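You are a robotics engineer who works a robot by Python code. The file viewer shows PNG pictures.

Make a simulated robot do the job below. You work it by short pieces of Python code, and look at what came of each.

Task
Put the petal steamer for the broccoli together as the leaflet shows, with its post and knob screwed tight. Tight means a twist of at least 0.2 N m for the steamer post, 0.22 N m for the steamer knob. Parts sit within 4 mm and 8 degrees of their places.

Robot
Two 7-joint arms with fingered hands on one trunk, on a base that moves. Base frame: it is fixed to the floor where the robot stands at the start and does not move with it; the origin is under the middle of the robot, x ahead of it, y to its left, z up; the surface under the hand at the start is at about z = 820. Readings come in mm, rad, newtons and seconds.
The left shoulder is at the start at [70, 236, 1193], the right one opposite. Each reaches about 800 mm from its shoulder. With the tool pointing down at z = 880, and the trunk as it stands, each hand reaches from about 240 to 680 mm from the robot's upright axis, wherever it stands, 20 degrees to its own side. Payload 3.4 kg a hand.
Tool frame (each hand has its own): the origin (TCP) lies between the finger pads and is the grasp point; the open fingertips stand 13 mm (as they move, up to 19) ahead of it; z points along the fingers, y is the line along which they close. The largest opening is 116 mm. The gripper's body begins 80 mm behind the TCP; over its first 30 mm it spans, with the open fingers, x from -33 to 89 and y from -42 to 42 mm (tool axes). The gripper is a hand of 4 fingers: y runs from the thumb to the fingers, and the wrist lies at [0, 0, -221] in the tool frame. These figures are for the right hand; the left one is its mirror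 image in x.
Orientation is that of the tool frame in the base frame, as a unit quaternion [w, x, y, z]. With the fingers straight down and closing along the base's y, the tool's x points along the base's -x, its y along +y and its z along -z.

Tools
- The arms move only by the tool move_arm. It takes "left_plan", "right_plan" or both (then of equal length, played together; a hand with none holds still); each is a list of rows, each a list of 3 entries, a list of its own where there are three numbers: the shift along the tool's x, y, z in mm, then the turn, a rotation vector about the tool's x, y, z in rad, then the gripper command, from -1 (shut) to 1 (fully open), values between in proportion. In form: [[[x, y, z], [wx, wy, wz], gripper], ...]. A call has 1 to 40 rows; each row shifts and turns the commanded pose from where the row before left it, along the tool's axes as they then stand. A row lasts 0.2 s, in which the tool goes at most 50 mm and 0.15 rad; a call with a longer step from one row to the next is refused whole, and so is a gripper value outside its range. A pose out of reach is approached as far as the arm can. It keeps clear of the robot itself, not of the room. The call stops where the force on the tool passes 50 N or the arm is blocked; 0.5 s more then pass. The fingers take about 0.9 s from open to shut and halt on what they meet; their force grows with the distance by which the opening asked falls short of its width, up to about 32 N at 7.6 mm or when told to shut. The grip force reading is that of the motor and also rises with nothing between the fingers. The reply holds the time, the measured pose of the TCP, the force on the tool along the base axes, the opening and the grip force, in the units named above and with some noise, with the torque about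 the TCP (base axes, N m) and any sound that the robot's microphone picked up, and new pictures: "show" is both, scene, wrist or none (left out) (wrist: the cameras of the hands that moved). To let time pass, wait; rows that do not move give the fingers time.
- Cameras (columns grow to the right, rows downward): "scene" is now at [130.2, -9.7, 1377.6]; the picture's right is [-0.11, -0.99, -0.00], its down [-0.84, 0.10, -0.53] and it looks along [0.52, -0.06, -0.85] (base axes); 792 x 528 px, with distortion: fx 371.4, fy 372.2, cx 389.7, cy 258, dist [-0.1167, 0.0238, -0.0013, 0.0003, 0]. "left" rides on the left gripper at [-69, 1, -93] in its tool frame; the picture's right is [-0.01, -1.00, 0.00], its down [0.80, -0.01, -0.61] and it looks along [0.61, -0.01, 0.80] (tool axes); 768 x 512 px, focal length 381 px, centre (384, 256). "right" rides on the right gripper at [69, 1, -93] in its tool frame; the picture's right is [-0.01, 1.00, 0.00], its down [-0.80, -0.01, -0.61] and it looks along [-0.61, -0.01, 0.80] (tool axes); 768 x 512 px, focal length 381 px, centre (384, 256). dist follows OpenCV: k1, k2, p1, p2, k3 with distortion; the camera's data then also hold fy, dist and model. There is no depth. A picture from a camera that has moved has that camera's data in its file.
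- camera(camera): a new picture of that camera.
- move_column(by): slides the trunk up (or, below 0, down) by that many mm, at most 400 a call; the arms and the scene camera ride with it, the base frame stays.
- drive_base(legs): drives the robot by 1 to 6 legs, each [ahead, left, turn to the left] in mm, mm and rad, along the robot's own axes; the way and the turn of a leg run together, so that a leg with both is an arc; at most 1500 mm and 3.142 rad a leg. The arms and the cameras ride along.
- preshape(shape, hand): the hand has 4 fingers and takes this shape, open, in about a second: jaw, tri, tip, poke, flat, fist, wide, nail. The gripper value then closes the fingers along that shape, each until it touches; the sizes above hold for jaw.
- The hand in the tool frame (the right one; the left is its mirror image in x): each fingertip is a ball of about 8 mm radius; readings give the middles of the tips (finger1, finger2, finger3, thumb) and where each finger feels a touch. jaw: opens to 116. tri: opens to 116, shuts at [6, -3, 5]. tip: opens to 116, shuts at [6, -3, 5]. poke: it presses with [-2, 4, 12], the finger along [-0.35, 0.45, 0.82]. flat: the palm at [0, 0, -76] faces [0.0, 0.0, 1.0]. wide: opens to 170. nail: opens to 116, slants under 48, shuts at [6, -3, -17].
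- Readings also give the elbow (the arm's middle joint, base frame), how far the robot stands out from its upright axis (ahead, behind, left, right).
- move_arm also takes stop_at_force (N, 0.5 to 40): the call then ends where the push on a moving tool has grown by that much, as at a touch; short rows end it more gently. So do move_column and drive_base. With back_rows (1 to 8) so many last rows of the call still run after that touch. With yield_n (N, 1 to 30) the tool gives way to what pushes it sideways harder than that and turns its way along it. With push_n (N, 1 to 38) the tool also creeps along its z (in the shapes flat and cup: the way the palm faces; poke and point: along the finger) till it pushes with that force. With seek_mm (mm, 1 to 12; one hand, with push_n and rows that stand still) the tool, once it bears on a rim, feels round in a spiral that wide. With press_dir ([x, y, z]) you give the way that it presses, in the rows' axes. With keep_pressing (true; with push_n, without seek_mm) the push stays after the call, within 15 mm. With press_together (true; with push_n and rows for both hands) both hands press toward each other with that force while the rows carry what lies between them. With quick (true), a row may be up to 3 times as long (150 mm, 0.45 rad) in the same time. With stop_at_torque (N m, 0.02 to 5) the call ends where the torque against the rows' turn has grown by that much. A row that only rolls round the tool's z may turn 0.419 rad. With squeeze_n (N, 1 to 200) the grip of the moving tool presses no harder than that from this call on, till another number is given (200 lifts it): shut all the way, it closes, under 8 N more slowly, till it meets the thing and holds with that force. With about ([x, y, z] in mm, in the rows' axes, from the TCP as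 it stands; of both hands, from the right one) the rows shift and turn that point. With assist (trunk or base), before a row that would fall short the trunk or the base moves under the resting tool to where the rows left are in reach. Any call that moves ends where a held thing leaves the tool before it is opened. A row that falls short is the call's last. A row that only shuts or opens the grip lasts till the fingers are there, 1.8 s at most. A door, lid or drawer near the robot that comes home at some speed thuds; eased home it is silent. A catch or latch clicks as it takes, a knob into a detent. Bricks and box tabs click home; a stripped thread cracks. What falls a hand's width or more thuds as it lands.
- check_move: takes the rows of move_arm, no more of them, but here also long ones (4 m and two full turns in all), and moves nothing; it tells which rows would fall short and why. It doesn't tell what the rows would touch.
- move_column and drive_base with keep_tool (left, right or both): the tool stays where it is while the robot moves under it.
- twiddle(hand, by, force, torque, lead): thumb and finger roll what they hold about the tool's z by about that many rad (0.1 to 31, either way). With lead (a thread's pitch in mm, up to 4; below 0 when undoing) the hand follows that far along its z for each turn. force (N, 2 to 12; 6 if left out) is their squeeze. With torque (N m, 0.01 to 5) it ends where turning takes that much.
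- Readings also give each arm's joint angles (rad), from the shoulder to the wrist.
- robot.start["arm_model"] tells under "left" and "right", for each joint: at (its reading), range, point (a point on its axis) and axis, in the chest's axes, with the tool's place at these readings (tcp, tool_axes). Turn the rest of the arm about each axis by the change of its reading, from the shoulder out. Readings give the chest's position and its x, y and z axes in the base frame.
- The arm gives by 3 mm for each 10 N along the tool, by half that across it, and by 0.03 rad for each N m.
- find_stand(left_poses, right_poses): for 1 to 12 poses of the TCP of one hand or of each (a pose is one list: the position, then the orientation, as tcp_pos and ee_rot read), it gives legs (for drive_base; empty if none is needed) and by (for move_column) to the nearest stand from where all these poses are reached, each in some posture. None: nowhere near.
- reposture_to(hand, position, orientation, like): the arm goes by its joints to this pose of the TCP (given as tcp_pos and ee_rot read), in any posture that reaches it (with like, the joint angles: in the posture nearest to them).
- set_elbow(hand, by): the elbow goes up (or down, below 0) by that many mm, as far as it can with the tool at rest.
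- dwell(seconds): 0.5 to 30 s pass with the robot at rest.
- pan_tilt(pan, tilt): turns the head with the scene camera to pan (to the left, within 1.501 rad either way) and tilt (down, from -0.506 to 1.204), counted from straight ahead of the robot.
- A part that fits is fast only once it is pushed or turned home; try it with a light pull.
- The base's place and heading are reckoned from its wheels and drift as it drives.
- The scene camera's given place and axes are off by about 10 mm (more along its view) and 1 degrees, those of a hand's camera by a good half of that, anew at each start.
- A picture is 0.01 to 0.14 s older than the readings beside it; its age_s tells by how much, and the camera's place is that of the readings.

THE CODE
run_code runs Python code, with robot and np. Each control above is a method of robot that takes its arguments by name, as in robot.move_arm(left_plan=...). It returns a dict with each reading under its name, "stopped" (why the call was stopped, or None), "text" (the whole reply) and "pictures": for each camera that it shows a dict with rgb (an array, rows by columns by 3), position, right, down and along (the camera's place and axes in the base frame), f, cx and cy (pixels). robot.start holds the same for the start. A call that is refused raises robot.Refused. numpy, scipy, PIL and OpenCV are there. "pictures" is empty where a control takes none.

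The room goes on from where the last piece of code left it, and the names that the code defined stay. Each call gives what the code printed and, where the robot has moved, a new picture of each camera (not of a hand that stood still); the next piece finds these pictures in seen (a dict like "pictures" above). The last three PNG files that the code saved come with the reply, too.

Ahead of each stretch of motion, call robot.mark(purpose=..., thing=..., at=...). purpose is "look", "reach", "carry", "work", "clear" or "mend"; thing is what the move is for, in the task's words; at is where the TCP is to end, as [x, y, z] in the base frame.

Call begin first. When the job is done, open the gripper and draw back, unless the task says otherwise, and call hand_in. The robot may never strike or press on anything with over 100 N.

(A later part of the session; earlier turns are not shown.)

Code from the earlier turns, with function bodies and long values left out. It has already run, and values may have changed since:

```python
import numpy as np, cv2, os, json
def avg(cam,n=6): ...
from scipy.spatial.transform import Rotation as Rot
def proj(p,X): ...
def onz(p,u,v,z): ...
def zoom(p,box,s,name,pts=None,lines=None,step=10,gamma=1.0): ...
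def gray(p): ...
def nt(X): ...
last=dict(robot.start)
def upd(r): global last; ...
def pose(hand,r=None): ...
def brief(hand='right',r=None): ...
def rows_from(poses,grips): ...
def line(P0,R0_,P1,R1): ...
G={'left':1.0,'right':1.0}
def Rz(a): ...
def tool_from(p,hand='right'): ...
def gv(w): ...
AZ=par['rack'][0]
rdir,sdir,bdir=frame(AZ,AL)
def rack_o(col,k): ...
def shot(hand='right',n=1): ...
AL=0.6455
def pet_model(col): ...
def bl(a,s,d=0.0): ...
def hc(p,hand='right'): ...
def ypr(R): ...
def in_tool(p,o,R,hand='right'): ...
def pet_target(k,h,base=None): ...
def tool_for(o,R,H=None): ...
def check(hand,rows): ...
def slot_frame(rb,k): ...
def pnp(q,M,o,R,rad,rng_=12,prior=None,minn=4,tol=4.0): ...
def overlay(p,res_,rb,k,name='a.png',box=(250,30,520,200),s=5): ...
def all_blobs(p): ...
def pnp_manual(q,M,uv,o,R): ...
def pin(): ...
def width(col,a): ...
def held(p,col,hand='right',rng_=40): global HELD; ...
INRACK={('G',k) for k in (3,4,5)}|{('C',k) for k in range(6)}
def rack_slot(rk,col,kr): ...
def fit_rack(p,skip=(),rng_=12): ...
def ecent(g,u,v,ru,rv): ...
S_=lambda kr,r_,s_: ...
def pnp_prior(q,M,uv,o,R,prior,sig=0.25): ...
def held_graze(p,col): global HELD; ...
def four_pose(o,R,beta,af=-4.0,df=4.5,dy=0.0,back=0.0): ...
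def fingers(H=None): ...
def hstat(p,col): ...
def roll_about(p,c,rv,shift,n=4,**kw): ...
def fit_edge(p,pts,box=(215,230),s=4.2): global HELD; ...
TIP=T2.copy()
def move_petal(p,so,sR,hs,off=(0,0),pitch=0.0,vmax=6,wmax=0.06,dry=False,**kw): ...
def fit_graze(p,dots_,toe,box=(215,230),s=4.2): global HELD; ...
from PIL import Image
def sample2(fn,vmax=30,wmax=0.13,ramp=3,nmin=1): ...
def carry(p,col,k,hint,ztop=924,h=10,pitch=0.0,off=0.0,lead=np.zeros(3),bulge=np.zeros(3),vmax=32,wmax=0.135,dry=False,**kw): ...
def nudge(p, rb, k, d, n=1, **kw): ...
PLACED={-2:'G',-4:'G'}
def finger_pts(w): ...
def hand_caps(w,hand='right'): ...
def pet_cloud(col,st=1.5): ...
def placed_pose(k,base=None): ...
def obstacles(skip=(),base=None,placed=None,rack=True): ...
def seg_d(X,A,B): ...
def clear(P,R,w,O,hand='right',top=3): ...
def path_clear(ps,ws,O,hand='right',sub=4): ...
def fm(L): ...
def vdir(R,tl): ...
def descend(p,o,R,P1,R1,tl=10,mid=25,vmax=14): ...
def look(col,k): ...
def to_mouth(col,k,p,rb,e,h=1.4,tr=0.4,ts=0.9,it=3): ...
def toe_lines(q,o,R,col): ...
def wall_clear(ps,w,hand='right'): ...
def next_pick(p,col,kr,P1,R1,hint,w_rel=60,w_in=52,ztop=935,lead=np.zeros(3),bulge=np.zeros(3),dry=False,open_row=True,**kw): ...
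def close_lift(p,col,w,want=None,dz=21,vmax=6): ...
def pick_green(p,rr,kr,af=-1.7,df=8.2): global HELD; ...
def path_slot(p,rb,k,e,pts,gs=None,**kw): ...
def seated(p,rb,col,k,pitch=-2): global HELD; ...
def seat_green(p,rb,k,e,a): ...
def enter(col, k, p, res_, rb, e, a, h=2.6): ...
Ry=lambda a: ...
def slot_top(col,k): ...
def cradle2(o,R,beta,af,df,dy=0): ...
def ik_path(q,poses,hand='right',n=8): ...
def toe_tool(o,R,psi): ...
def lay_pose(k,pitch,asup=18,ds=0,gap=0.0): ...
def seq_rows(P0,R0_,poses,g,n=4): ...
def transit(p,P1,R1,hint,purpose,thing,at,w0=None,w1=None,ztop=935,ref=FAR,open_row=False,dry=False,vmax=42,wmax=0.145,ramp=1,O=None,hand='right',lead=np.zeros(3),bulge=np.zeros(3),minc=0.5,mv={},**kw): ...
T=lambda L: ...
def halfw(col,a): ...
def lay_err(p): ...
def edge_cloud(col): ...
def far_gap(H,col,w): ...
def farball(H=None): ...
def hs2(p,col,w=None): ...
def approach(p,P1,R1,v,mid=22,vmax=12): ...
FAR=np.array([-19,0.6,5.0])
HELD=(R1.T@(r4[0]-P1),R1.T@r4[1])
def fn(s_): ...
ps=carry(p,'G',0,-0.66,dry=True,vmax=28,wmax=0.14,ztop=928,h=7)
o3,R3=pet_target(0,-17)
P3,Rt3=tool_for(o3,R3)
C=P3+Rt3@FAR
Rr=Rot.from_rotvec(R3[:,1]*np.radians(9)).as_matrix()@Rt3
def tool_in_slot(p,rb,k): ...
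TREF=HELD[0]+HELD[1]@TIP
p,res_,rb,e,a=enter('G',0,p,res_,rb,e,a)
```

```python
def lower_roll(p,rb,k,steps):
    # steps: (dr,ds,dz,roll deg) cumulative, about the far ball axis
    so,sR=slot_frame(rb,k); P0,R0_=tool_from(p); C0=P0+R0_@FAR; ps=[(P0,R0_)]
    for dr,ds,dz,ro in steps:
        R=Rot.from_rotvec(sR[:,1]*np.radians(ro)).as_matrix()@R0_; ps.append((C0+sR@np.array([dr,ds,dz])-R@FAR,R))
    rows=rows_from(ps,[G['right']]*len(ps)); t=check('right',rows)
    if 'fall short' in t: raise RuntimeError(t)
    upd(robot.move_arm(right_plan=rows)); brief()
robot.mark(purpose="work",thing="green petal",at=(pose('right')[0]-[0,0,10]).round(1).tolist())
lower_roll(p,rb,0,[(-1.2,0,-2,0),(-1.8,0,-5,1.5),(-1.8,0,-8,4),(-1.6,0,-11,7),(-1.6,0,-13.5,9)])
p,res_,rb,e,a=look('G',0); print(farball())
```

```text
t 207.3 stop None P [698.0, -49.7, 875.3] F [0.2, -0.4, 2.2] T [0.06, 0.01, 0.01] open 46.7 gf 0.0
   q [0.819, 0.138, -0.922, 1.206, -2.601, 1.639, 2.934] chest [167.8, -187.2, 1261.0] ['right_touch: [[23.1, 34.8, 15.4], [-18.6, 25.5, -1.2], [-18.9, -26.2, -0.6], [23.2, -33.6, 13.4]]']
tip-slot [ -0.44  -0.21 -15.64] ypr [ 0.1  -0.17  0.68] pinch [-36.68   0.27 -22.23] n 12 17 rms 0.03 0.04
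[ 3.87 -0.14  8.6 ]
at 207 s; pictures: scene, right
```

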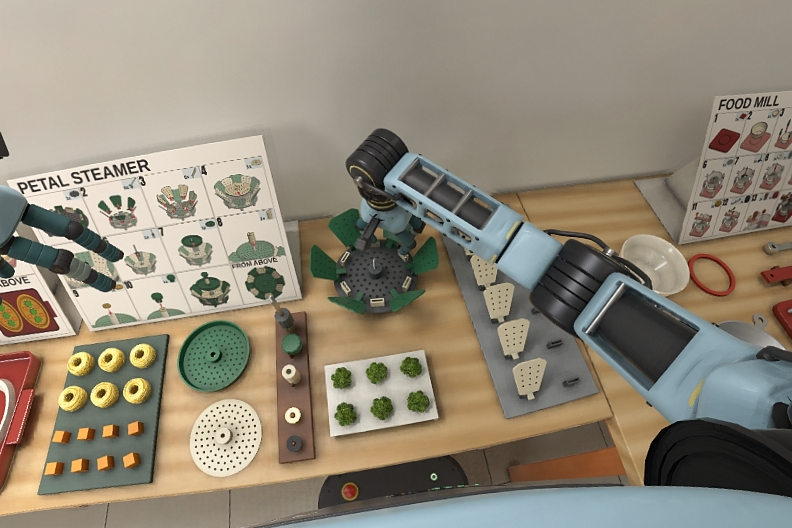

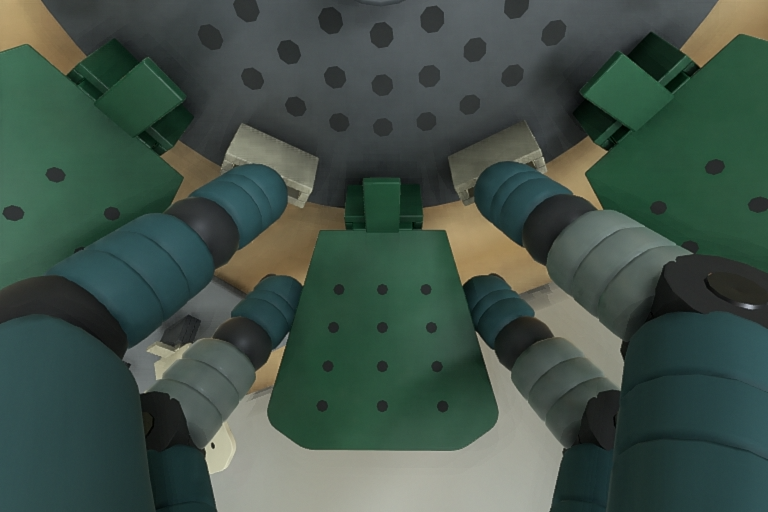

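```python
PLACED[0]='G'
P,R=tool_from(p); so,sR=slot_frame(rb,0); print(last['right_fingertips'])
for f in np.array(last['right_fingertips']): print((sR.T@(P+R@f-so)).round(1))
print('tool axis in slot frame',(sR.T@R[:,2]).round(3))
pp=shot(n=6)
zoom(pp,(450,140,570,340),6,'a.png',gamma=0.55,step=20)
pl=avg('left',4); Image.fromarray(np.clip(pl['rgb'],0,255).astype(np.uint8)).resize((1536,1024),Image.LANCZOS).save('l.png')
```

```text
[[18.5, 31.5, 5.3], [-18.3, 31.7, 5.0], [-19.0, -31.6, 5.1], [18.6, -31.9, 5.1]]
[-18.   30.2   8.5]
[18.3 30.4 14.7]
[ 19.  -32.9  15. ]
[-18.1 -33.2   8.9]
tool axis in slot frame [ 0.16 -0.01 -0.99]
at 207 s; pictures: a.png, l.png
```

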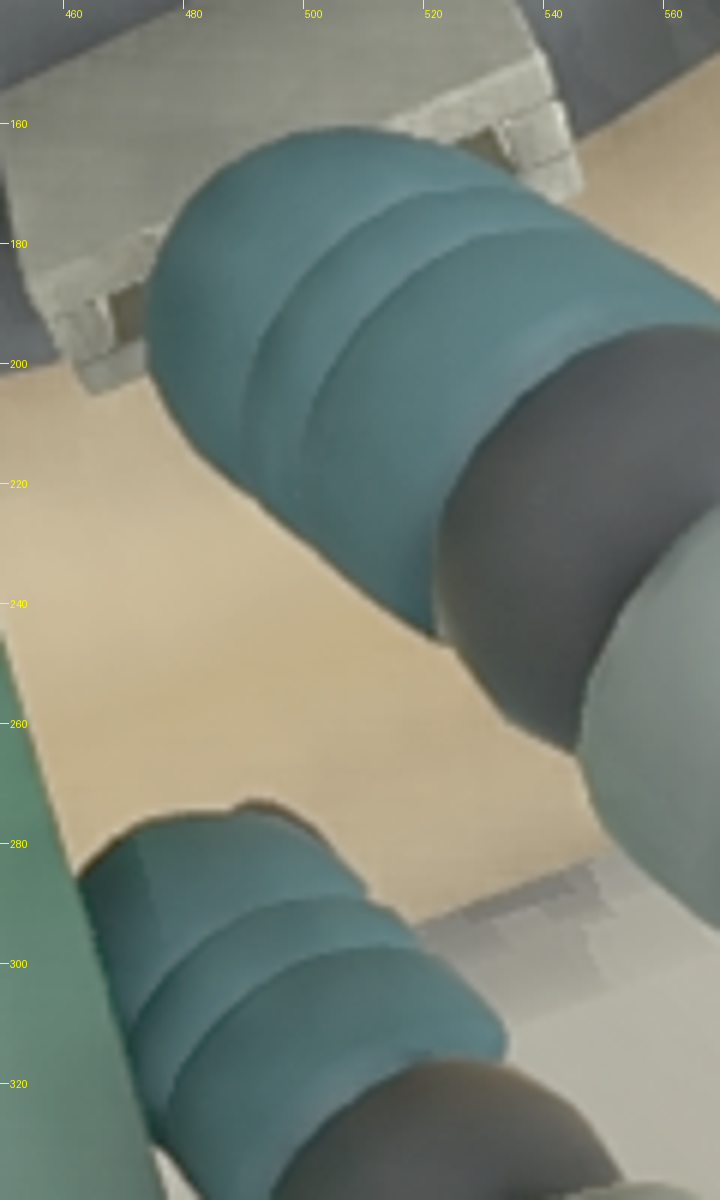

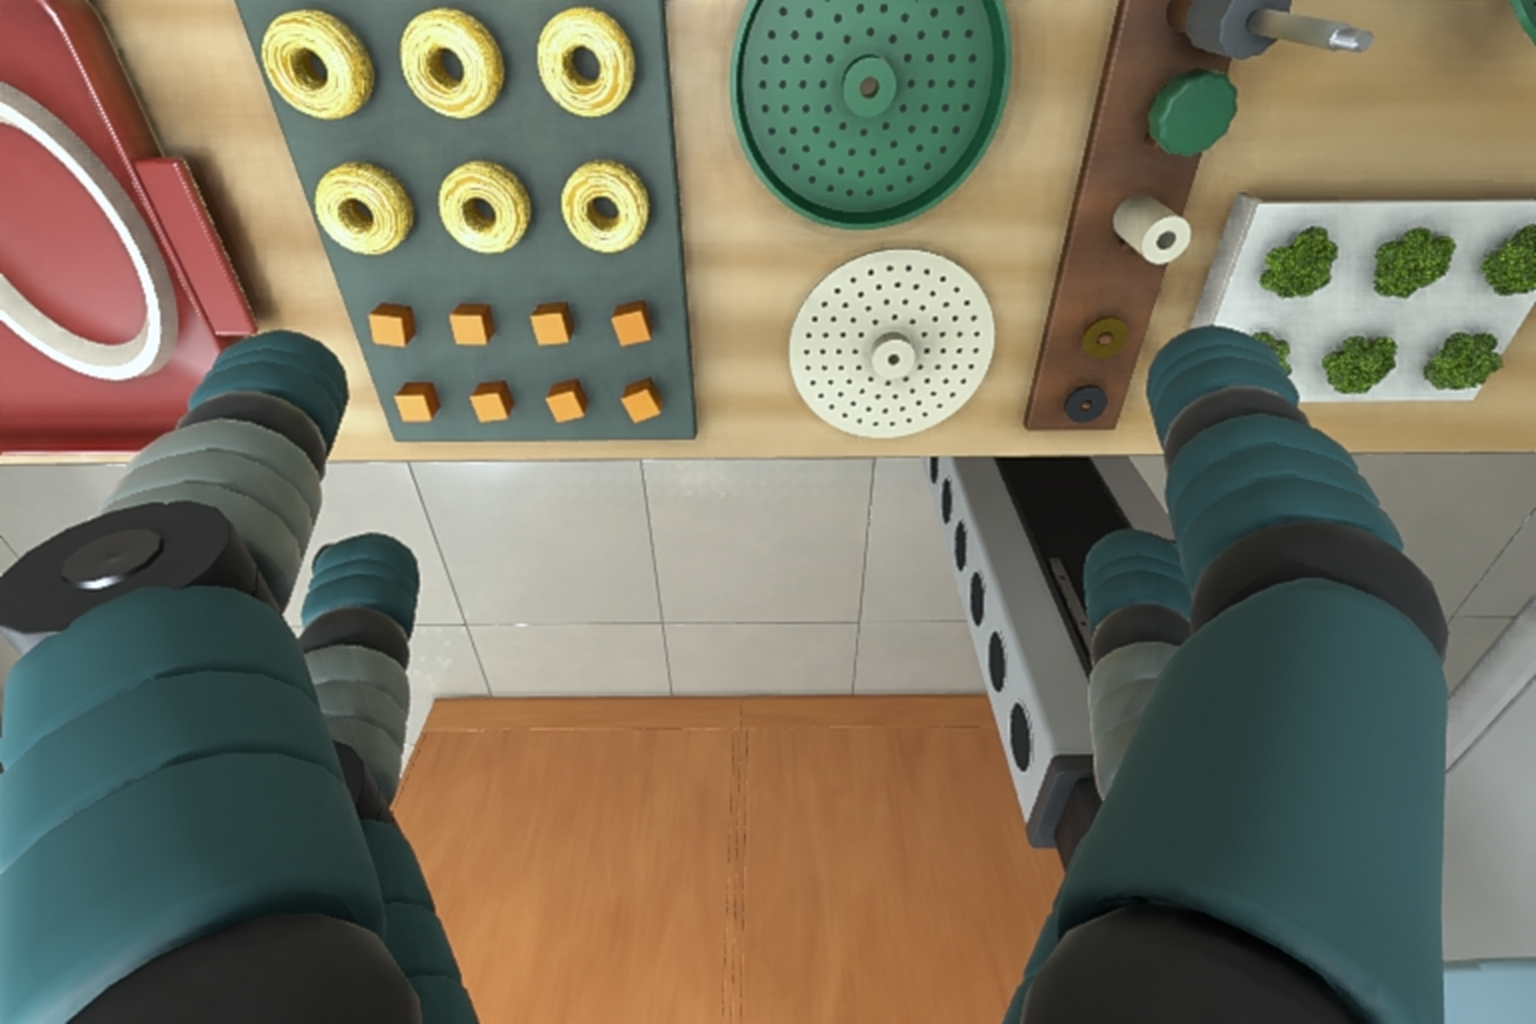

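```python
_hand_caps=hand_caps
def hand_caps(w,hand='right'):
    C=_hand_caps(w,hand); t,d,pp,m=finger_pts(w); u=(t-d)/20; nrm=np.array([u[1],-u[0]]); sg=1 if hand=='right' else -1
    for nm,x,s_ in (('f1',19,1),('f2',-19,1),('f3',-19,-1),('th',19,-1)):
        c=t+6.2*u+5.3*nrm; C.append((nm+'.nail',np.array([sg*x-3.7,s_*c[0],c[1]]),np.array([sg*x+3.7,s_*c[0],c[1]]),1.0))
    return C
print([c for c in hand_caps(47) if c[0]=='f1.nail'])
from scipy.optimize import brentq
B0=[np.zeros(3),0.0]
def green_dense():
    L=[]
    for a_ in np.arange(-17.4,45.01,0.7):
        h=float(halfw('G',a_))-1.0; L+=[bl(a_,s_,1.2) for s_ in np.linspace(-h,h,int(2*h/0.7)+1)]
    return np.array(L)
GD=green_dense(); OG={}
for k in (0,2):
    o,R=pet_target(k,-15.6,B0); X=o+GD@R.T; OG['g%d'%k]=X[np.abs(X@np.array([-.5,.866,0]))<62]
def cream_H(beta,af,df):
    Pc,Rc=cradle2(np.zeros(3),np.eye(3),np.radians(beta),af,df); return (-Rc.T@Pc,Rc.T)
def cream_w(H,gap=-0.3): return brentq(lambda w:far_gap(H,'C',w)[0]-gap,20,70,xtol=0.05)
def cream_pose(k,h,phi,base=None):
    o,R=pet_target(k,h,base); tip=o+R@TIP; R=R@Ry(np.radians(phi)); return tip-R@TIP,R
FAR=np.array([-19,0.0,5.0])
for beta,af,df in [(0,4,7),(0,4,5),(0,4,3.5),(8,5,5),(-6,3,5),(0,10,5),(0,16,5),(0,-3,5),(0,25,5)]:
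    H=cream_H(beta,af,df); w=cream_w(H); out=[]
    for phi in (0,-6,-12,-18):
        f=lambda h:clear(*tool_for(*cream_pose(1,h,phi,B0),H),w,OG,top=1)[0]
        h=brentq(lambda h:f(h)[0],-25,25,xtol=0.1); out.append((phi,round(h,1),f(h)[2]))
    print(beta,af,df,'w %.1f'%w,far_gap(H,'C',w),out)
FAR=np.array([-19,0.6,5.0])
```

```text
[('f1.nail', array([15.3 , 33.98, 12.77]), array([22.7 , 33.98, 12.77]), 1.0)]
0 4 7 w 39.3 [-0.3  7.1  6.2] [(0, 4.2, 'f3.nail'), (-6, -0.9, 'f3.nail'), (-12, -6.0, 'f3.nail'), (-18, -11.0, 'f3.nail')]
0 4 5 w 41.2 [-0.3  5.6  5.3] [(0, 1.9, 'f3.nail'), (-6, -3.2, 'f3.nail'), (-12, -8.3, 'f3.nail'), (-18, -13.2, 'f3.nail')]
0 4 3.5 w 42.0 [-0.3  5.6  5.3] [(0, -0.1, 'f3.nail'), (-6, -5.2, 'f3.nail'), (-12, -10.2, 'f3.nail'), (-18, -15.0, 'f3.nail')]
8 5 5 w 41.7 [-0.3  6.6  5.9] [(0, 2.5, 'f3.nail'), (-6, -2.9, 'f3.nail'), (-12, -8.3, 'f3.nail'), (-18, -13.5, 'f3.nail')]
-6 3 5 w 40.8 [-0.3  4.6  4.7] [(0, 1.3, 'f3.nail'), (-6, -3.6, 'f3.nail'), (-12, -8.4, 'f3.nail'), (-18, -13.0, 'f3.nail')]
0 10 5 w 43.9 [-0.3 11.6  8.9] [(0, 2.3, 'f3.nail'), (-6, -3.9, 'f3.nail'), (-12, -9.9, 'f3.nail'), (-18, -15.7, 'f3.nail')]
0 16 5 w 46.6 [-0.3 17.6 12.5] [(0, 2.5, 'f3.nail'), (-6, -4.5, 'f3.nail'), (-12, -11.4, 'f3.nail'), (-18, -18.1, 'f3.nail')]
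0 -3 5 w 38.1 [-0.3 -1.4  1.1] [(0, 1.5, 'f3.nail'), (-6, -2.5, 'f3.nail'), (-12, -6.4, 'f3.nail'), (-18, -10.3, 'f3.nail')]
0 25 5 w 50.7 [-0.3 26.9 18.1] [(0, 3.0, 'f3.nail'), (-6, -5.5, 'f3.nail'), (-12, -13.8, 'f3.nail'), (-18, -21.9, 'f3.nail')]
at 207 s; pictures: none, as the robot has not moved
```

```python
CB,CAF,CDF,PHI=0.0,4.8,6.0,-12.0
FAR=np.array([-19,0.0,5.0]); HC=cream_H(CB,CAF,CDF); FAR=np.array([-19,0.6,5.0])
print(cream_w(HC),far_gap(HC,'C',cream_w(HC)))
P0,R0_=tool_from(p); up=np.array([0,0,85.])
def cream_pick(kr,beta=None): return cradle2(rack_o('C',kr),Rz(AZ),np.radians(CB if beta is None else beta),CAF,CDF)
for kr in range(6):
    P1,R1=cream_pick(kr); print(kr,check('right',seq_rows(P0,R0_,[(P0+up,R0_,0,1),(P1+up,R1,0.6,4),(P1,R1,0,2)],0)).split('\n')[0])
P1,R1=cream_pick(3)
for k,hint in ((1,-0.14),(3,0.9),(5,1.95),(7,3.0),(9,4.05),(11,5.1)):
    P2,R2=tool_for(*cream_pose(k,-3,PHI),HC)
    print('socket',k,check('right',seq_rows(P0,R0_,[(P0+up,R0_,0,1),(P1+up,R1,0.6,4),(P2+[0,0,70],R2,hint,10),(P2,R2,0,2),(P2-[0,0,20],R2,0,1)],0)).split('\n')[0],wall_clear([(P2,R2)],50))
```

```text
40.70902787234734 [-0.3  6.6  5.9]
0 right hand would fall short: row 5, 6, 7 (row 5: joint 4 at its end (1 is at the shoulder); short by 69.0 mm and 0.122 rad; another posture of the arm reaches the last pose; with assist the robot looks for a place from which the rows are in reach)
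1 every row is in reach
2 every row is in reach
3 every row is in reach
4 every row is in reach
5 every row is in reach
socket 1 every row is in reach 85.8
socket 3 every row is in reach 80.8
socket 5 every row is in reach 120.2
socket 7 every row is in reach 114.4
socket 9 every row is in reach 119.2
socket 11 every row is in reach 86.7
at 207 s; pictures: scene
```

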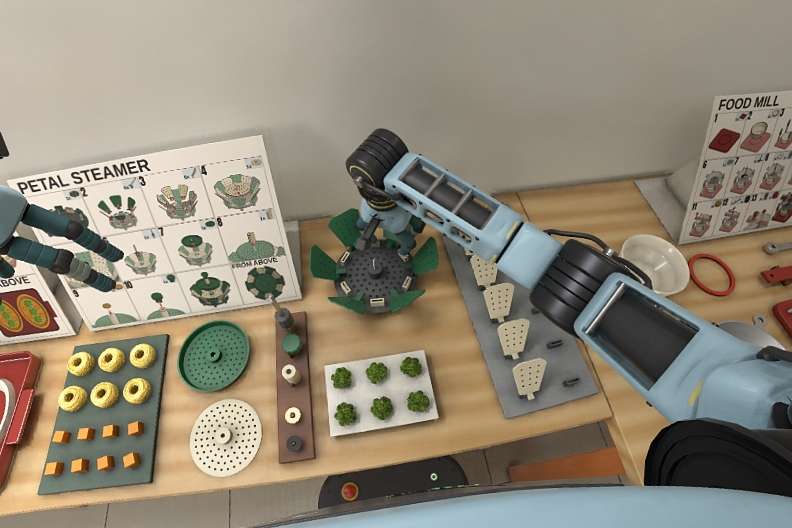

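```python
def to_cream(p,kr,hint,w_rel,open_row=True,ztop=932,**kw):
    P1,R1=cream_pick(kr)
    p_=transit(p,P1+[0,0,34],R1,hint,"reach","cream petal",P1,w0=w_rel,w1=50,open_row=open_row,ztop=ztop,**kw)
    if p_ is None: return None,None
    rr=pnp(hc(p_),pet_model('C'),rack_o('C',kr),Rz(AZ),1.4,rng_=20,prior=np.array([5,5,5,.02,.02,.02])); print('petal',rr[0]-rack_o('C',kr),ypr(rr[1]),rr[2:]); return p_,rr
p_,rr=to_cream(p,5,0.66,60,minc=-1.0)
if p_ is not None: p=p_
```

```text
9 rows [(0.8, 'sock', 'f1.nail', 0.0), (1.1, 'P0', 'f2.tip', 0.7), (6.6, 'C4', 'f1.tip', 8.0), (6.9, 'P-2', 'th.tip', 0.0), (7.5, 'C5', 'f2.tip', 8.0)] wall 39.2
t 210.1 stop None P [780.7, -182.2, 895.6] F [-0.2, 0.4, 0.1] T [-0.01, 0.01, -0.04] open 50.8 gf 0.1
   q [0.92, 0.449, -0.848, 1.115, -2.251, 1.625, 1.95] chest [168.2, -187.6, 1260.9] []
petal [-4.19  0.77 -0.94] [25.29 -0.33  0.06] (12, np.float64(0.027575401565952402))
at 210 s; pictures: scene, right
```

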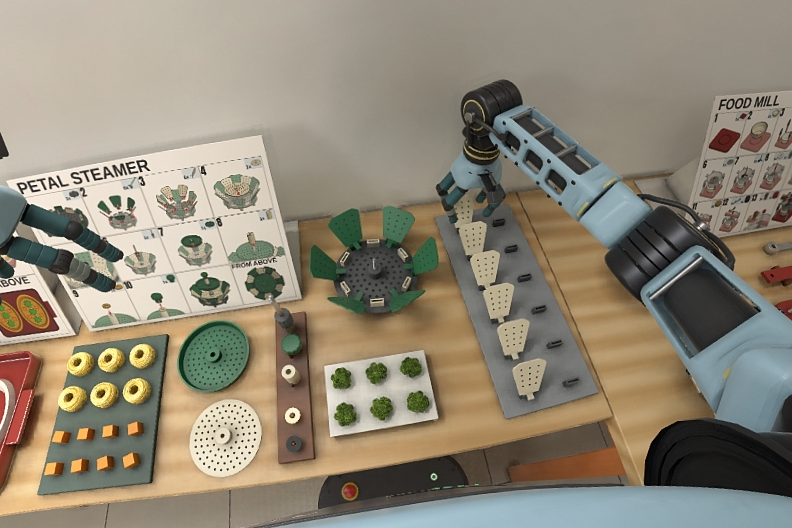

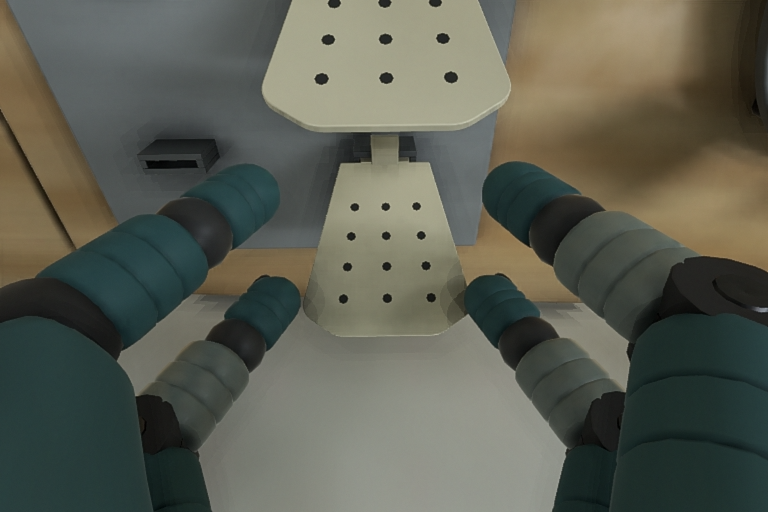

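```python
q=hc(p); T=lambda L:proj(q,rr[0]+np.array(L,float)@rr[1].T)
aa=np.array([-17.4,36.3,45]); hw=halfw('C',aa); L=[T([bl(a_,h_) for a_,h_ in zip(aa,hw)]+[bl(a_,-h_) for a_,h_ in zip(aa[::-1],hw[::-1])]+[bl(-17.4,hw[0])])]
L+=toe_lines(q,rr[0],rr[1],'C')
zoom(p,(280,110,490,350),5,'a.png',lines=L,gamma=0.8,step=20)
P1,R1=cradle2(rr[0],Rz(AZ),np.radians(CB),CAF,CDF)
p=approach(p,P1,R1,np.array([0,0,1.]),mid=20); HELD=(R1.T@(rr[0]-P1),R1.T@Rz(AZ)); r5=hs2(p,'C')
```

```text
t 211.4 stop None P [769.9, -186.1, 863.8] F [0.3, 0.4, 0.0] T [0.02, 0.03, -0.01] open 50.8 gf 0.1
   q [0.841, 0.447, -0.836, 1.136, -2.304, 1.576, 1.958] chest [168.6, -189.3, 1258.0] []
petal ypr [25.23 -0.33  0.02] 12 0.03 | far ball [ 2.  -0.6  3.4] | tool rot [-0.2  0.4  0.2] | gap,a,r [3.99 4.75 4.75]
at 211 s; pictures: scene, right, a.png
```

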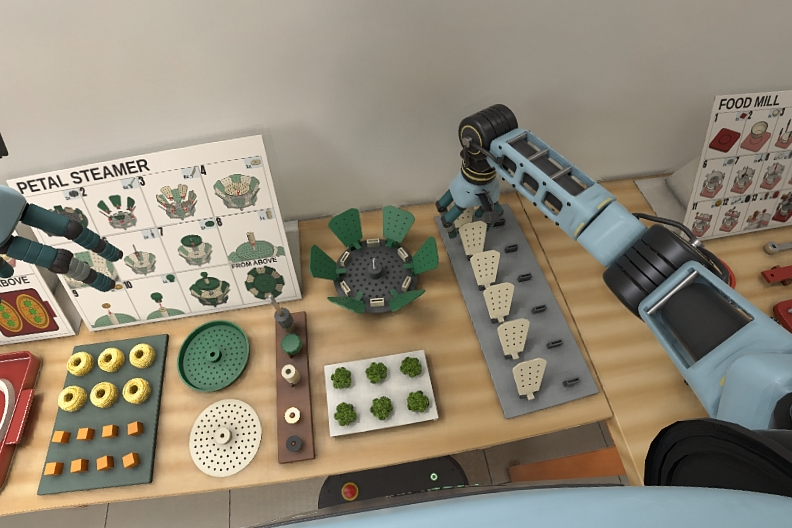

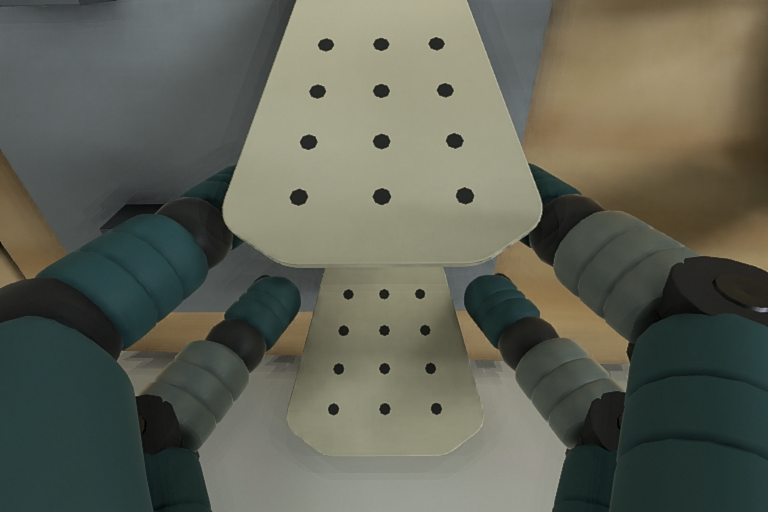

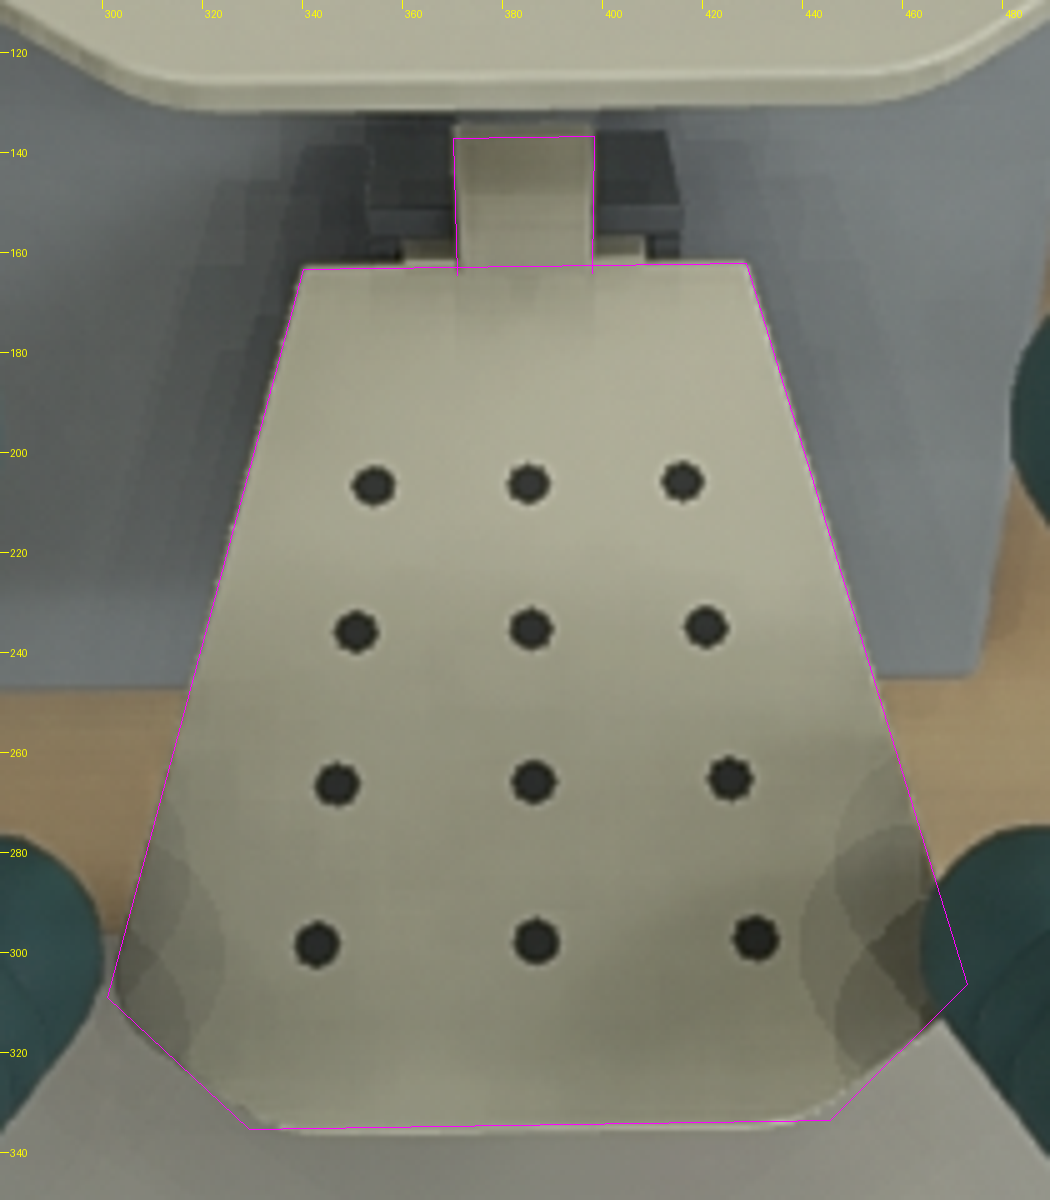

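```python
def fix_pick(p,col,want,tol=(1.6,1.2,1.0)):
    for i in range(3):
        d=np.array(want)-farball()
        if (np.abs(d)<tol).all(): return p,True
        upd(robot.move_arm(right_plan=[[(HELD[1]@bl(*d)).tolist(),[0,0,0],G['right']]])); HELD[0][:]=HELD[0]-HELD[1]@bl(*d)
        shot(); p=shot(n=2); hs2(p,col)
    return p,False
def lift_cream(p,kr,dz=21):
    w=cream_w(HELD,gap=-0.55); print('close to',w)
    P0,R0_=tool_from(p); robot.mark(purpose="carry",thing="cream petal",at=(P0+[0,0,dz]).round(1).tolist())
    G['right']=gv(w); ps=sample2(line(P0,R0_,P0+[0,0,dz],R0_),vmax=6,ramp=1)
    upd(robot.move_arm(right_plan=[[[0,0,0],[0,0,0],G['right']]]*2+rows_from(ps,[G['right']]*len(ps)),squeeze_n=1)); brief(); shot(); p=shot(n=2); INRACK.discard(('C',kr)); return p,hs2(p,'C')
p,ok=fix_pick(p,'C',(CAF,0,CDF))
if ok: p,r6=lift_cream(p,5); print(r6[0]-r5[0])
```

```text
petal ypr [25.17 -0.41  0.02] 12 0.02 | far ball [5.2 0.7 6.7] | tool rot [-0.3  0.4  0.2] | gap,a,r [4.06 8.15 6.75]
close to 39.5664392074419
t 214.2 stop None P [773.6, -183.5, 886.5] F [-0.3, 0.5, -0.4] T [0.0, 0.0, 0.01] open 39.8 gf 0.0
   q [0.871, 0.454, -0.827, 1.168, -2.288, 1.627, 1.97] chest [168.7, -189.3, 1258.0] ['right_touch: [-, [-17.4, 21.8, 0.7], [-16.6, -22.1, 2.1], -]']
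Traceback (most recent call last):
  File "code153", line 15, in <module>
    if ok: p,r6=lift_cream(p,5); print(r6[0]-r5[0])
                ~~~~~~~~~~^^^^^
  File "code153", line 13, in lift_cream
    upd(robot.move_arm(right_plan=[[[0,0,0],[0,0,0],G['right']]]*2+rows_from(ps,[G['right']]*len(ps)),squeeze_n=1)); brief(); shot(); p=shot(n=2); INRACK.discard(('C',kr)); return p,hs2(p,'C')
                                                                                                                                                                                      ~~~^^^^^^^
  File "code140", line 5, in hs2
    rr=held(p,col); e=np.degrees(Rot.from_matrix(HELD[1].T@toolR(0,0).T).as_rotvec())
  File "code59", line 13, in held
    HELD=in_tool(p,*res_[:2],hand); return res_
                    ~~~~^^^^
TypeError: 'NoneType' object is not subscriptable
at 215 s; pictures: scene, right
```

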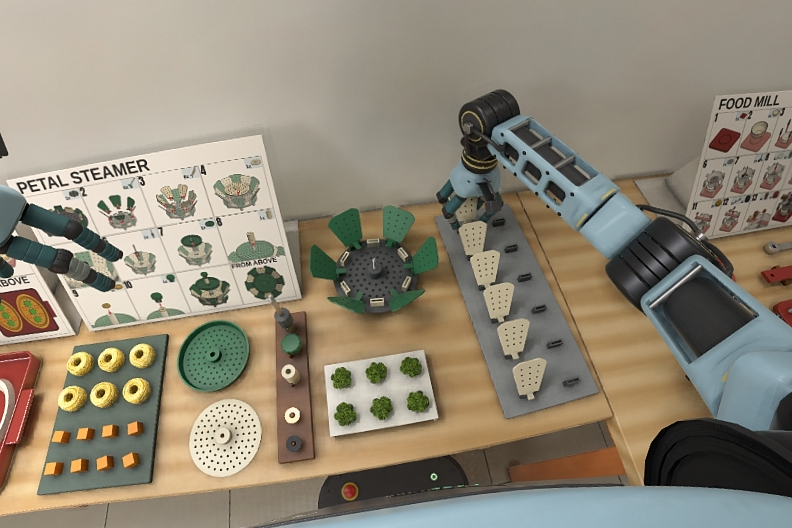

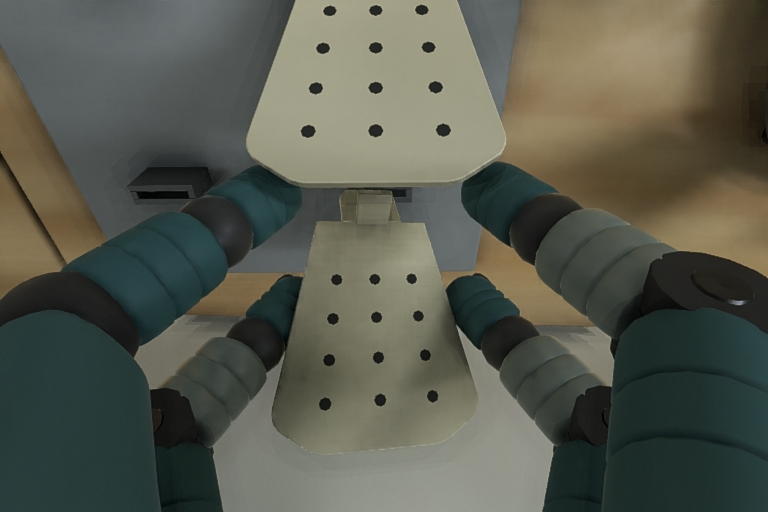

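```python
print(pet_model('C').round(1))
p=shot(n=3); g=gray(p)
uv=np.array([(336,279),(374,279),(411,279),(333,319),(376,317),(418,316),(329,360),(378,358),(425,355),(325,404),(380,400),(432,396)],float)
B=all_blobs(hc(p)); uv=np.array([B[np.argmin(np.linalg.norm(B[:,:2]-u,axis=1)),:2] for u in uv])
P,R=tool_from(p); o,Rr=P+R@HELD[0],R@HELD[1]; M=pet_model('C'); u0=proj(hc(p),o+M@Rr.T)
# order the model points like the picture points
idx=np.lexsort((u0[:,0],np.round(M[:,2],0))); r6=pnp_manual(hc(p),M[idx],uv,o,Rr); HELD=in_tool(p,*r6[:2]); print(r6[0]-r5[0],ypr(r6[1]),r6[2:])
def balls(w=None,H=None):
    H=H or HELD; w=w or (G['right']+1)*58; out=[]
    for y in (w/2+8+0.6,-w/2-8+0.6):
        x=H[1].T@(np.array([-19,y,5.0])-H[0]); out.append([x[0]*np.sin(AL)+x[2]*np.cos(AL),x[1],x[0]*np.cos(AL)-x[2]*np.sin(AL)])
    return np.round(out,1).tolist()
print(balls(),last['right_fingertips'],'tip over rack slot',Rz(AZ).T@(r6[0]+r6[1]@TIP-r5[0])-[-10.3,0,-17])
```

```text
[[  0.  -11.    0. ]
 [  0.    0.    0. ]
 [  0.   11.    0. ]
 [  6.6 -12.2   8.8]
 [  6.6   0.    8.8]
 [  6.6  12.2   8.8]
 [ 13.2 -13.4  17.6]
 [ 13.2   0.   17.6]
 [ 13.2  13.4  17.6]
 [ 19.9 -14.6  26.4]
 [ 19.9   0.   26.4]
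 [ 19.9  14.6  26.4]]
[ 92.55  47.66 -92.65] [ -0.39  65.41 -26.39] (12, np.float64(8.546157198698678))
[[-123.0, 1.6, -88.4], [-119.0, -53.0, -79.0]] [[19.5, 28.6, 5.4], [-19.1, 27.9, 4.5], [-18.9, -28.2, 5.3], [17.8, -27.9, 5.2]] tip over rack slot [ 80.26   3.9  -78.43]
at 215 s; pictures: none, as the robot has not moved
```

```python
print(uv.round(1).tolist())
zoom(p,(250,170,520,470),4,'a.png',pts=uv,gamma=0.8,step=20)
```

```text
[[371.3, 280.3], [371.3, 280.3], [422.5, 273.5], [375.3, 305.7], [375.3, 305.7], [403.2, 302.1], [375.3, 305.7], [375.3, 305.7], [403.2, 302.1], [375.3, 305.7], [375.3, 305.7], [403.2, 302.1]]
at 215 s; pictures: a.png
```

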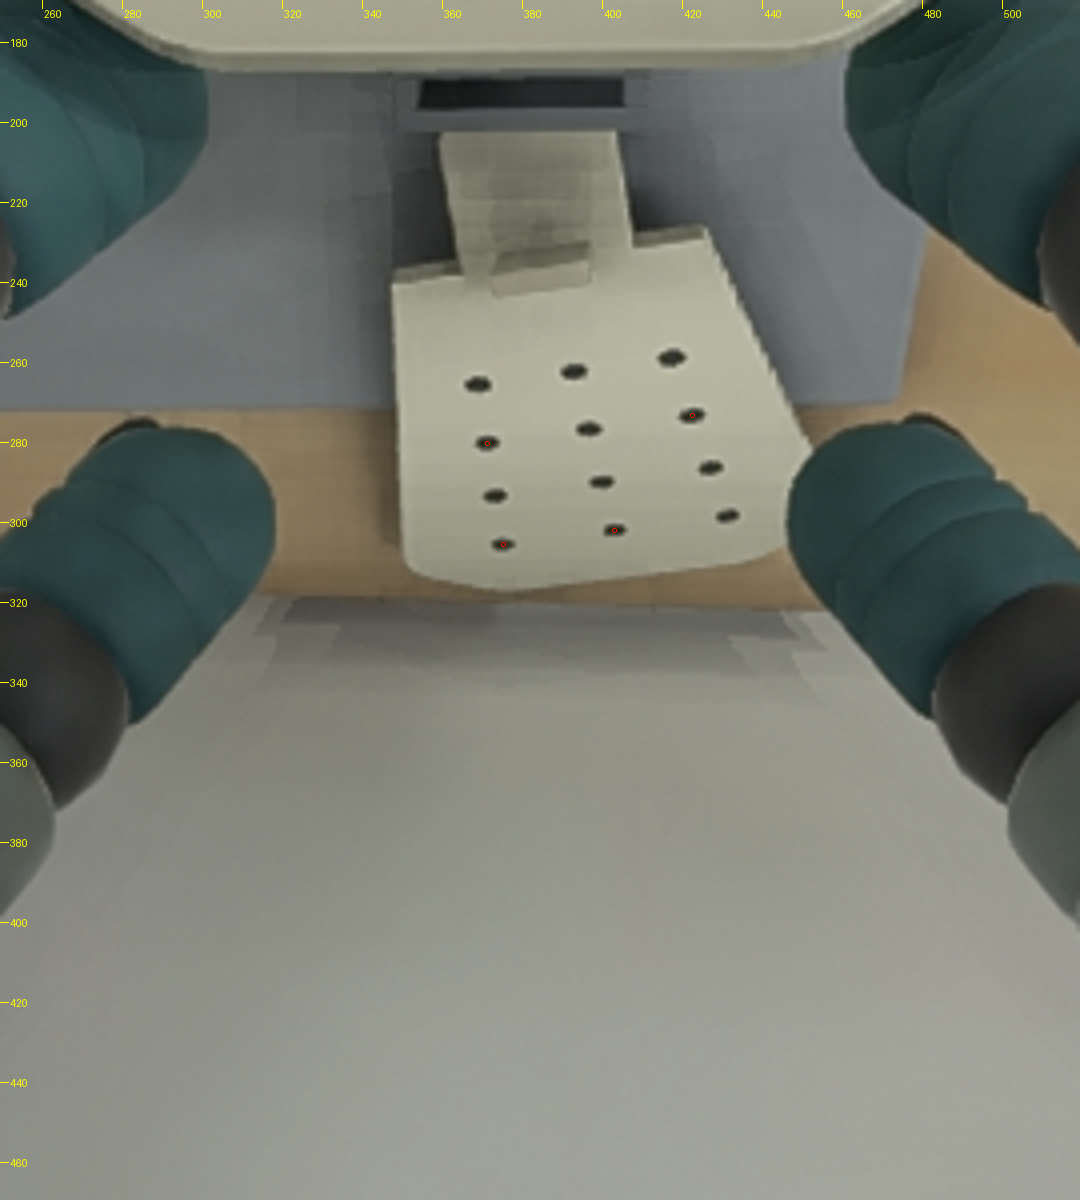

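```python
uv=np.array([(369,265),(393,262),(417,259),(371,280),(396.5,276.5),(422.5,273.5),(373,293),(400,290),(427,286),(375,305.7),(403,302),(431,298)],float)
uv=np.array([B[np.argmin(np.linalg.norm(B[:,:2]-u,axis=1)),:2] for u in uv])
FC=pnp_manual(hc(p),M,uv,r5[0]+25*rdir-[0,0,25],Rz(AZ)@Ry(1.1)); print(FC[0],nt(FC[0]),ypr(FC[1]),FC[2:])
for nm,x in (('tip',TIP),('top',bl(45,0,2.4)),('topL',bl(45,18,2.4)),('topR',bl(45,-18,2.4)),('toe',[-20.3,0,-14.4]),('bottom',bl(-17.4,0,2.4)),('mid',bl(10,0,2.4))): print(nm,nt(FC[0]+FC[1]@np.array(x)).round(1))
r4_=pnp(hc(p),pet_model('C'),rack_o('C',4),Rz(AZ),1.4,rng_=25,prior=np.array([5,5,5,.02,.02,.02])); print('C4',r4_[0]-rack_o('C',4),'slot5',nt(slot_top('C',5)+r4_[0]-rack_o('C',4)))
q=hc(p); print('rack back edge',nt(onz(q,300,272,826.5)),'left edge',nt(onz(q,473,268,826.5)),'wall',nt(onz(q,300,318,820)))
s=avg('scene',4); zoom(s,(420,150,540,260),8,'a.png',gamma=0.8,step=20)
Image.fromarray(np.clip(p['rgb'],0,255).astype(np.uint8)).resize((1536,1024),Image.LANCZOS).save('r.png')
print(last['text'])
```

```text
[ 807.77 -161.08  832.77] [ 681.28 -462.93  832.77] [ 23.69  68.45 -12.71] (12, np.float64(2.0349034803709225))
tip [ 648.  -470.5  830.7]
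top [ 723.1 -454.8  818.2]
topL [ 719.2 -437.3  816.7]
topR [ 727.  -472.3  819.6]
toe [ 660.8 -466.4  846.5]
bottom [ 664.3 -466.5  835.2]
mid [ 690.1 -461.4  827.7]
C4 [-3.87 -0.36  0.4 ] slot5 [ 640.11 -470.28  842.73]
rack back edge [ 693.03 -507.4   826.5 ] left edge [ 688.03 -424.31  826.5 ] wall [ 732.02 -512.45  820.  ]
t: 214.2
left_tcp_pos: [382.6, 246.5, 1140.2]
left_ee_rot: [0.0, -0.195, 0.981, -0.001]
left_contact_force: [0.3, -0.3, 0.0]
left_ft_torque: [-0.01, 0.0, 0.0]
left_opening: 115.8
left_grasp_force: 0.1
left_shape: jaw
left_fingertips: [[-19.4, 66.3, 5.0], [19.5, 65.8, 4.9], [18.6, -65.7, 5.7], [-19.3, -65.7, 5.3]]
left_joint angles: [1.772, 1.428, -1.426, 2.159, -1.351, 1.84, -0.808]
left_elbow: [98.4, 327.9, 1278.3]
right_tcp_pos: [773.6, -183.5, 886.5]
right_ee_rot: [0.001, -0.219, 0.976, -0.002]
right_contact_force: [-0.3, 0.5, -0.4]
right_ft_torque: [0.0, 0.0, 0.01]
right_opening: 39.8
right_grasp_force: 0.0
right_shape: tip
right_fingertips: [[19.5, 28.6, 5.4], [-19.1, 27.9, 4.5], [-18.9, -28.2, 5.3], [17.8, -27.9, 5.2]]
right_touch: [-, [-17.4, 21.8, 0.7], [-16.6, -22.1, 2.1], -]
right_joint angles: [0.871, 0.454, -0.827, 1.168, -2.288, 1.627, 1.97]
right_elbow: [550.9, -395.7, 1111.2]
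right joints allow a turn about the tool's z of: [1.222, -5.061]
trunk travel left (down, up): [-767.0, 173.0]
robot x, y, heading: [168.5, -193.4, 0.394]
stands out: [611.0, 263.0, 569.0, 413.0]
chest position: [168.7, -189.3, 1258.0]
chest axes: [[0.9245, 0.3813, -0.0025], [-0.3813, 0.9245, -0.0006], [0.0021, 0.0015, 1.0]]
head pan, tilt: [-0.152, 0.998]
at 215 s; pictures: a.png, r.png
```

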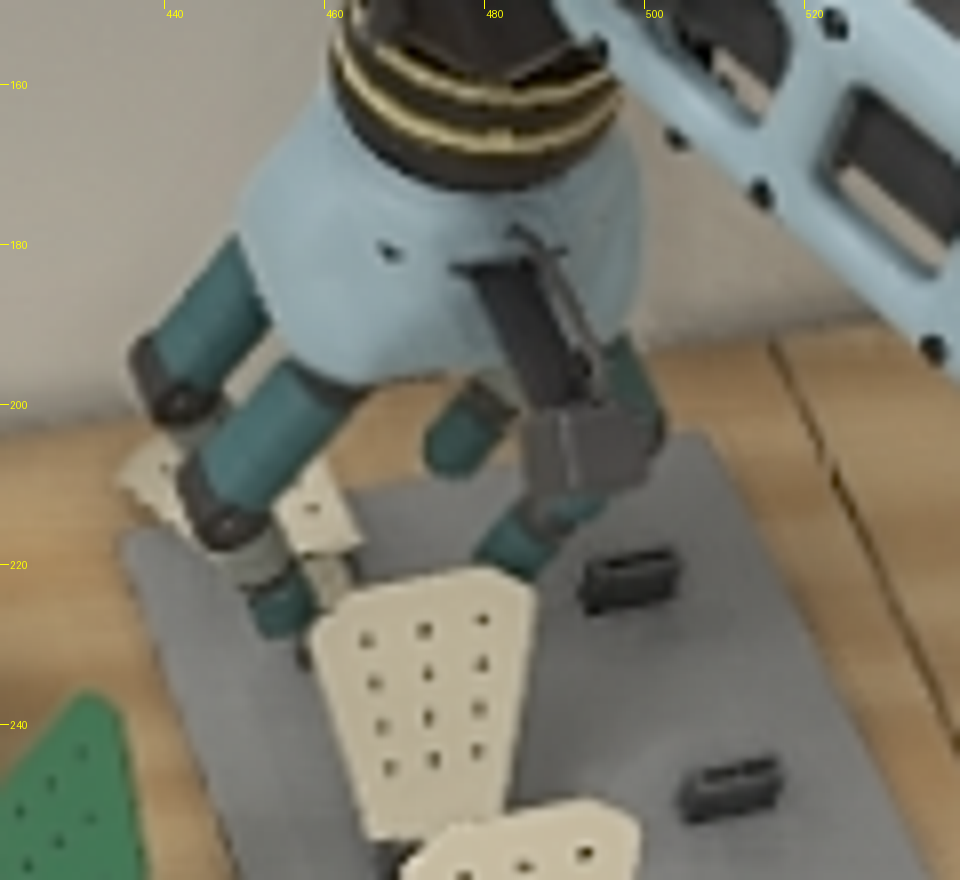

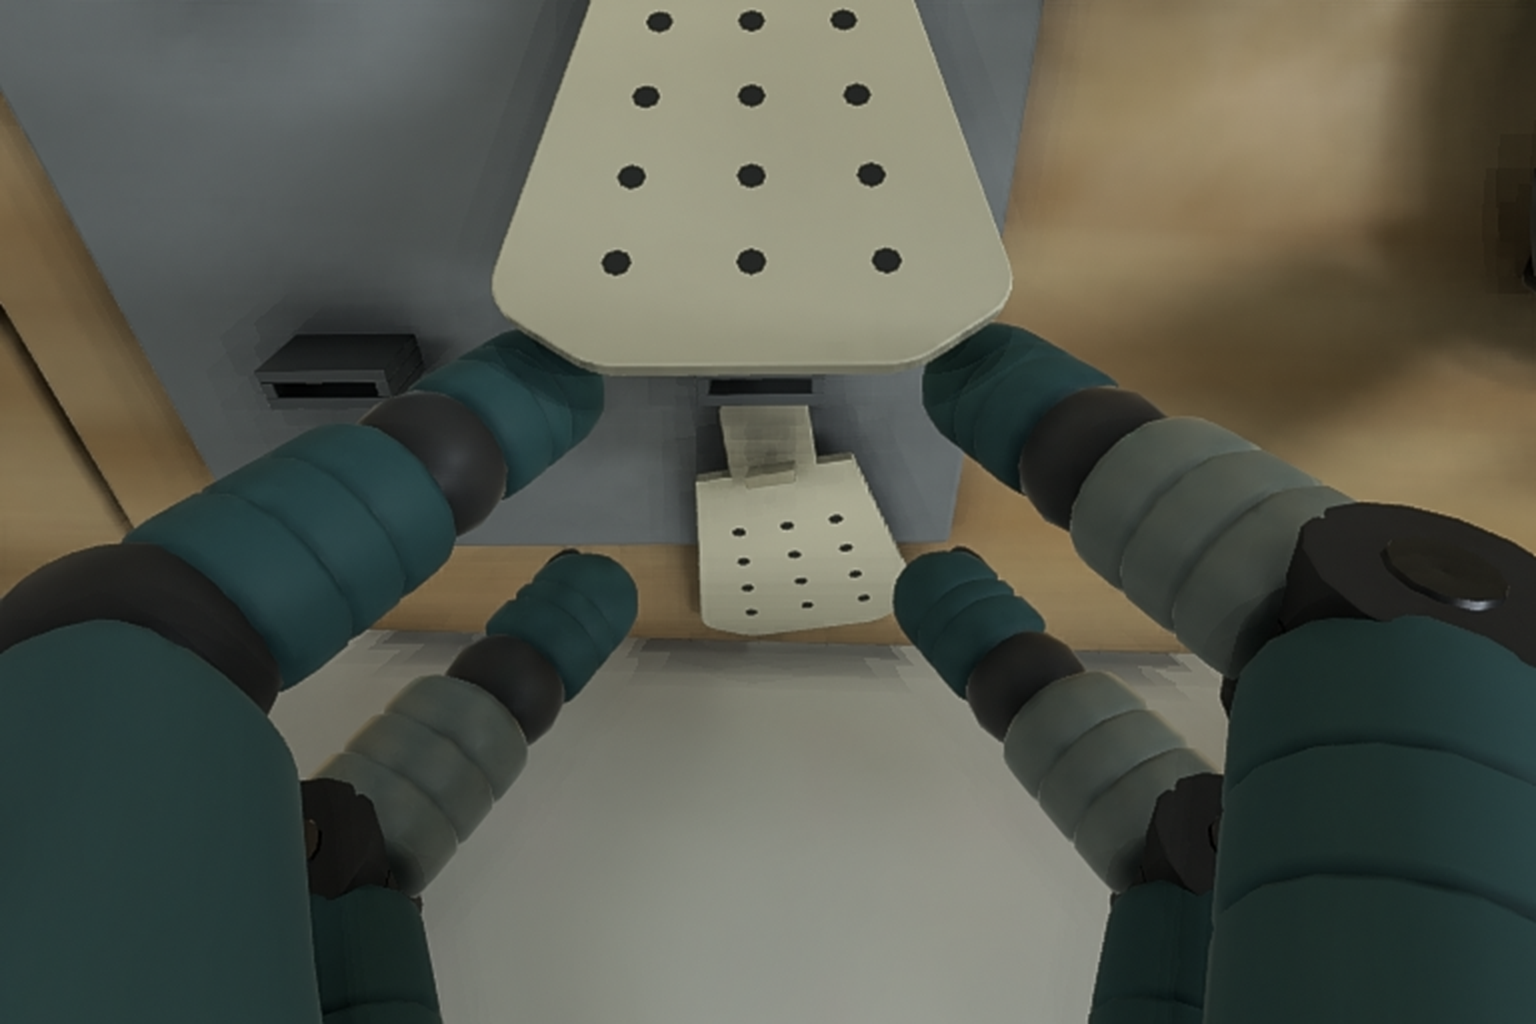

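```python
g=gray(p); uv0=np.array([(369,265),(393,262),(417,259),(371,280),(396.5,276.5),(422.5,273.5),(373,293),(400,290),(427,286),(375,305.7),(403,302),(431,298)],float)
uv=np.array([ecent(g,u,v,5.5,3.5) for u,v in uv0]); FC=pnp_manual(hc(p),M,uv,FC[0],FC[1]); print(FC[0],nt(FC[0]),ypr(FC[1]),FC[2:])
for nm,x in (('tip',TIP),('top',bl(45,0,2.4)),('topL',bl(45,18,2.4)),('topR',bl(45,-18,2.4)),('toe',[-20.3,0,-14.4]),('bottom',bl(-17.4,0,2.4)),('mid',bl(10,0,2.4))): print(nm,nt(FC[0]+FC[1]@np.array(x)).round(1))
p_fall=p
robot.mark(purpose="look",thing="nail shape for the fallen cream petal",at=pose('left')[0].round(1).tolist())
upd(robot.preshape(shape='nail',hand='left')); print(last['left_opening'],last['left_fingertips'])
NI={}
for w in (46,20):
    G['left']=gv(w); upd(robot.move_arm(left_plan=[[[0,0,0],[0,0,0],G['left']]])); print(w,last['left_opening'],last['left_fingertips'])
    robot.camera(camera='left'); NI[w]=(avg('left',3),avg('scene',3))
    Image.fromarray(np.clip(NI[w][0]['rgb'],0,255).astype(np.uint8)).resize((1536,1024),Image.LANCZOS).save('l%d.png'%w)
zoom(NI[46][1],(0,160,170,330),6,'a.png',gamma=0.7,step=20)
```

```text
[ 806.75 -161.81  833.74] [ 680.05 -463.2   833.74] [35.98 65.41  1.03] (12, np.float64(0.04170347960595597))
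tip [ 646.9 -470.3  829.5]
top [ 722.5 -454.   821.7]
topL [ 718.7 -436.4  821.9]
topR [ 726.3 -471.6  821.6]
toe [ 659.  -467.8  846.2]
bottom [ 662.9 -466.9  835.1]
mid [ 689.1 -461.2  829.3]
115.8 [[-19.4, 66.3, 5.0], [19.5, 65.8, 4.9], [18.6, -65.7, 5.7], [-19.3, -65.7, 5.3]]
46 46.1 [[-18.7, 27.9, -13.8], [18.6, 27.7, -13.5], [18.7, -27.8, -14.6], [-19.3, -28.9, -14.0]]
20 16.9 [[-19.0, 12.4, -19.8], [19.5, 12.9, -19.7], [19.2, -13.9, -20.4], [-19.0, -15.4, -19.3]]
at 219 s; pictures: scene, left, l46.png, l20.png, a.png
```

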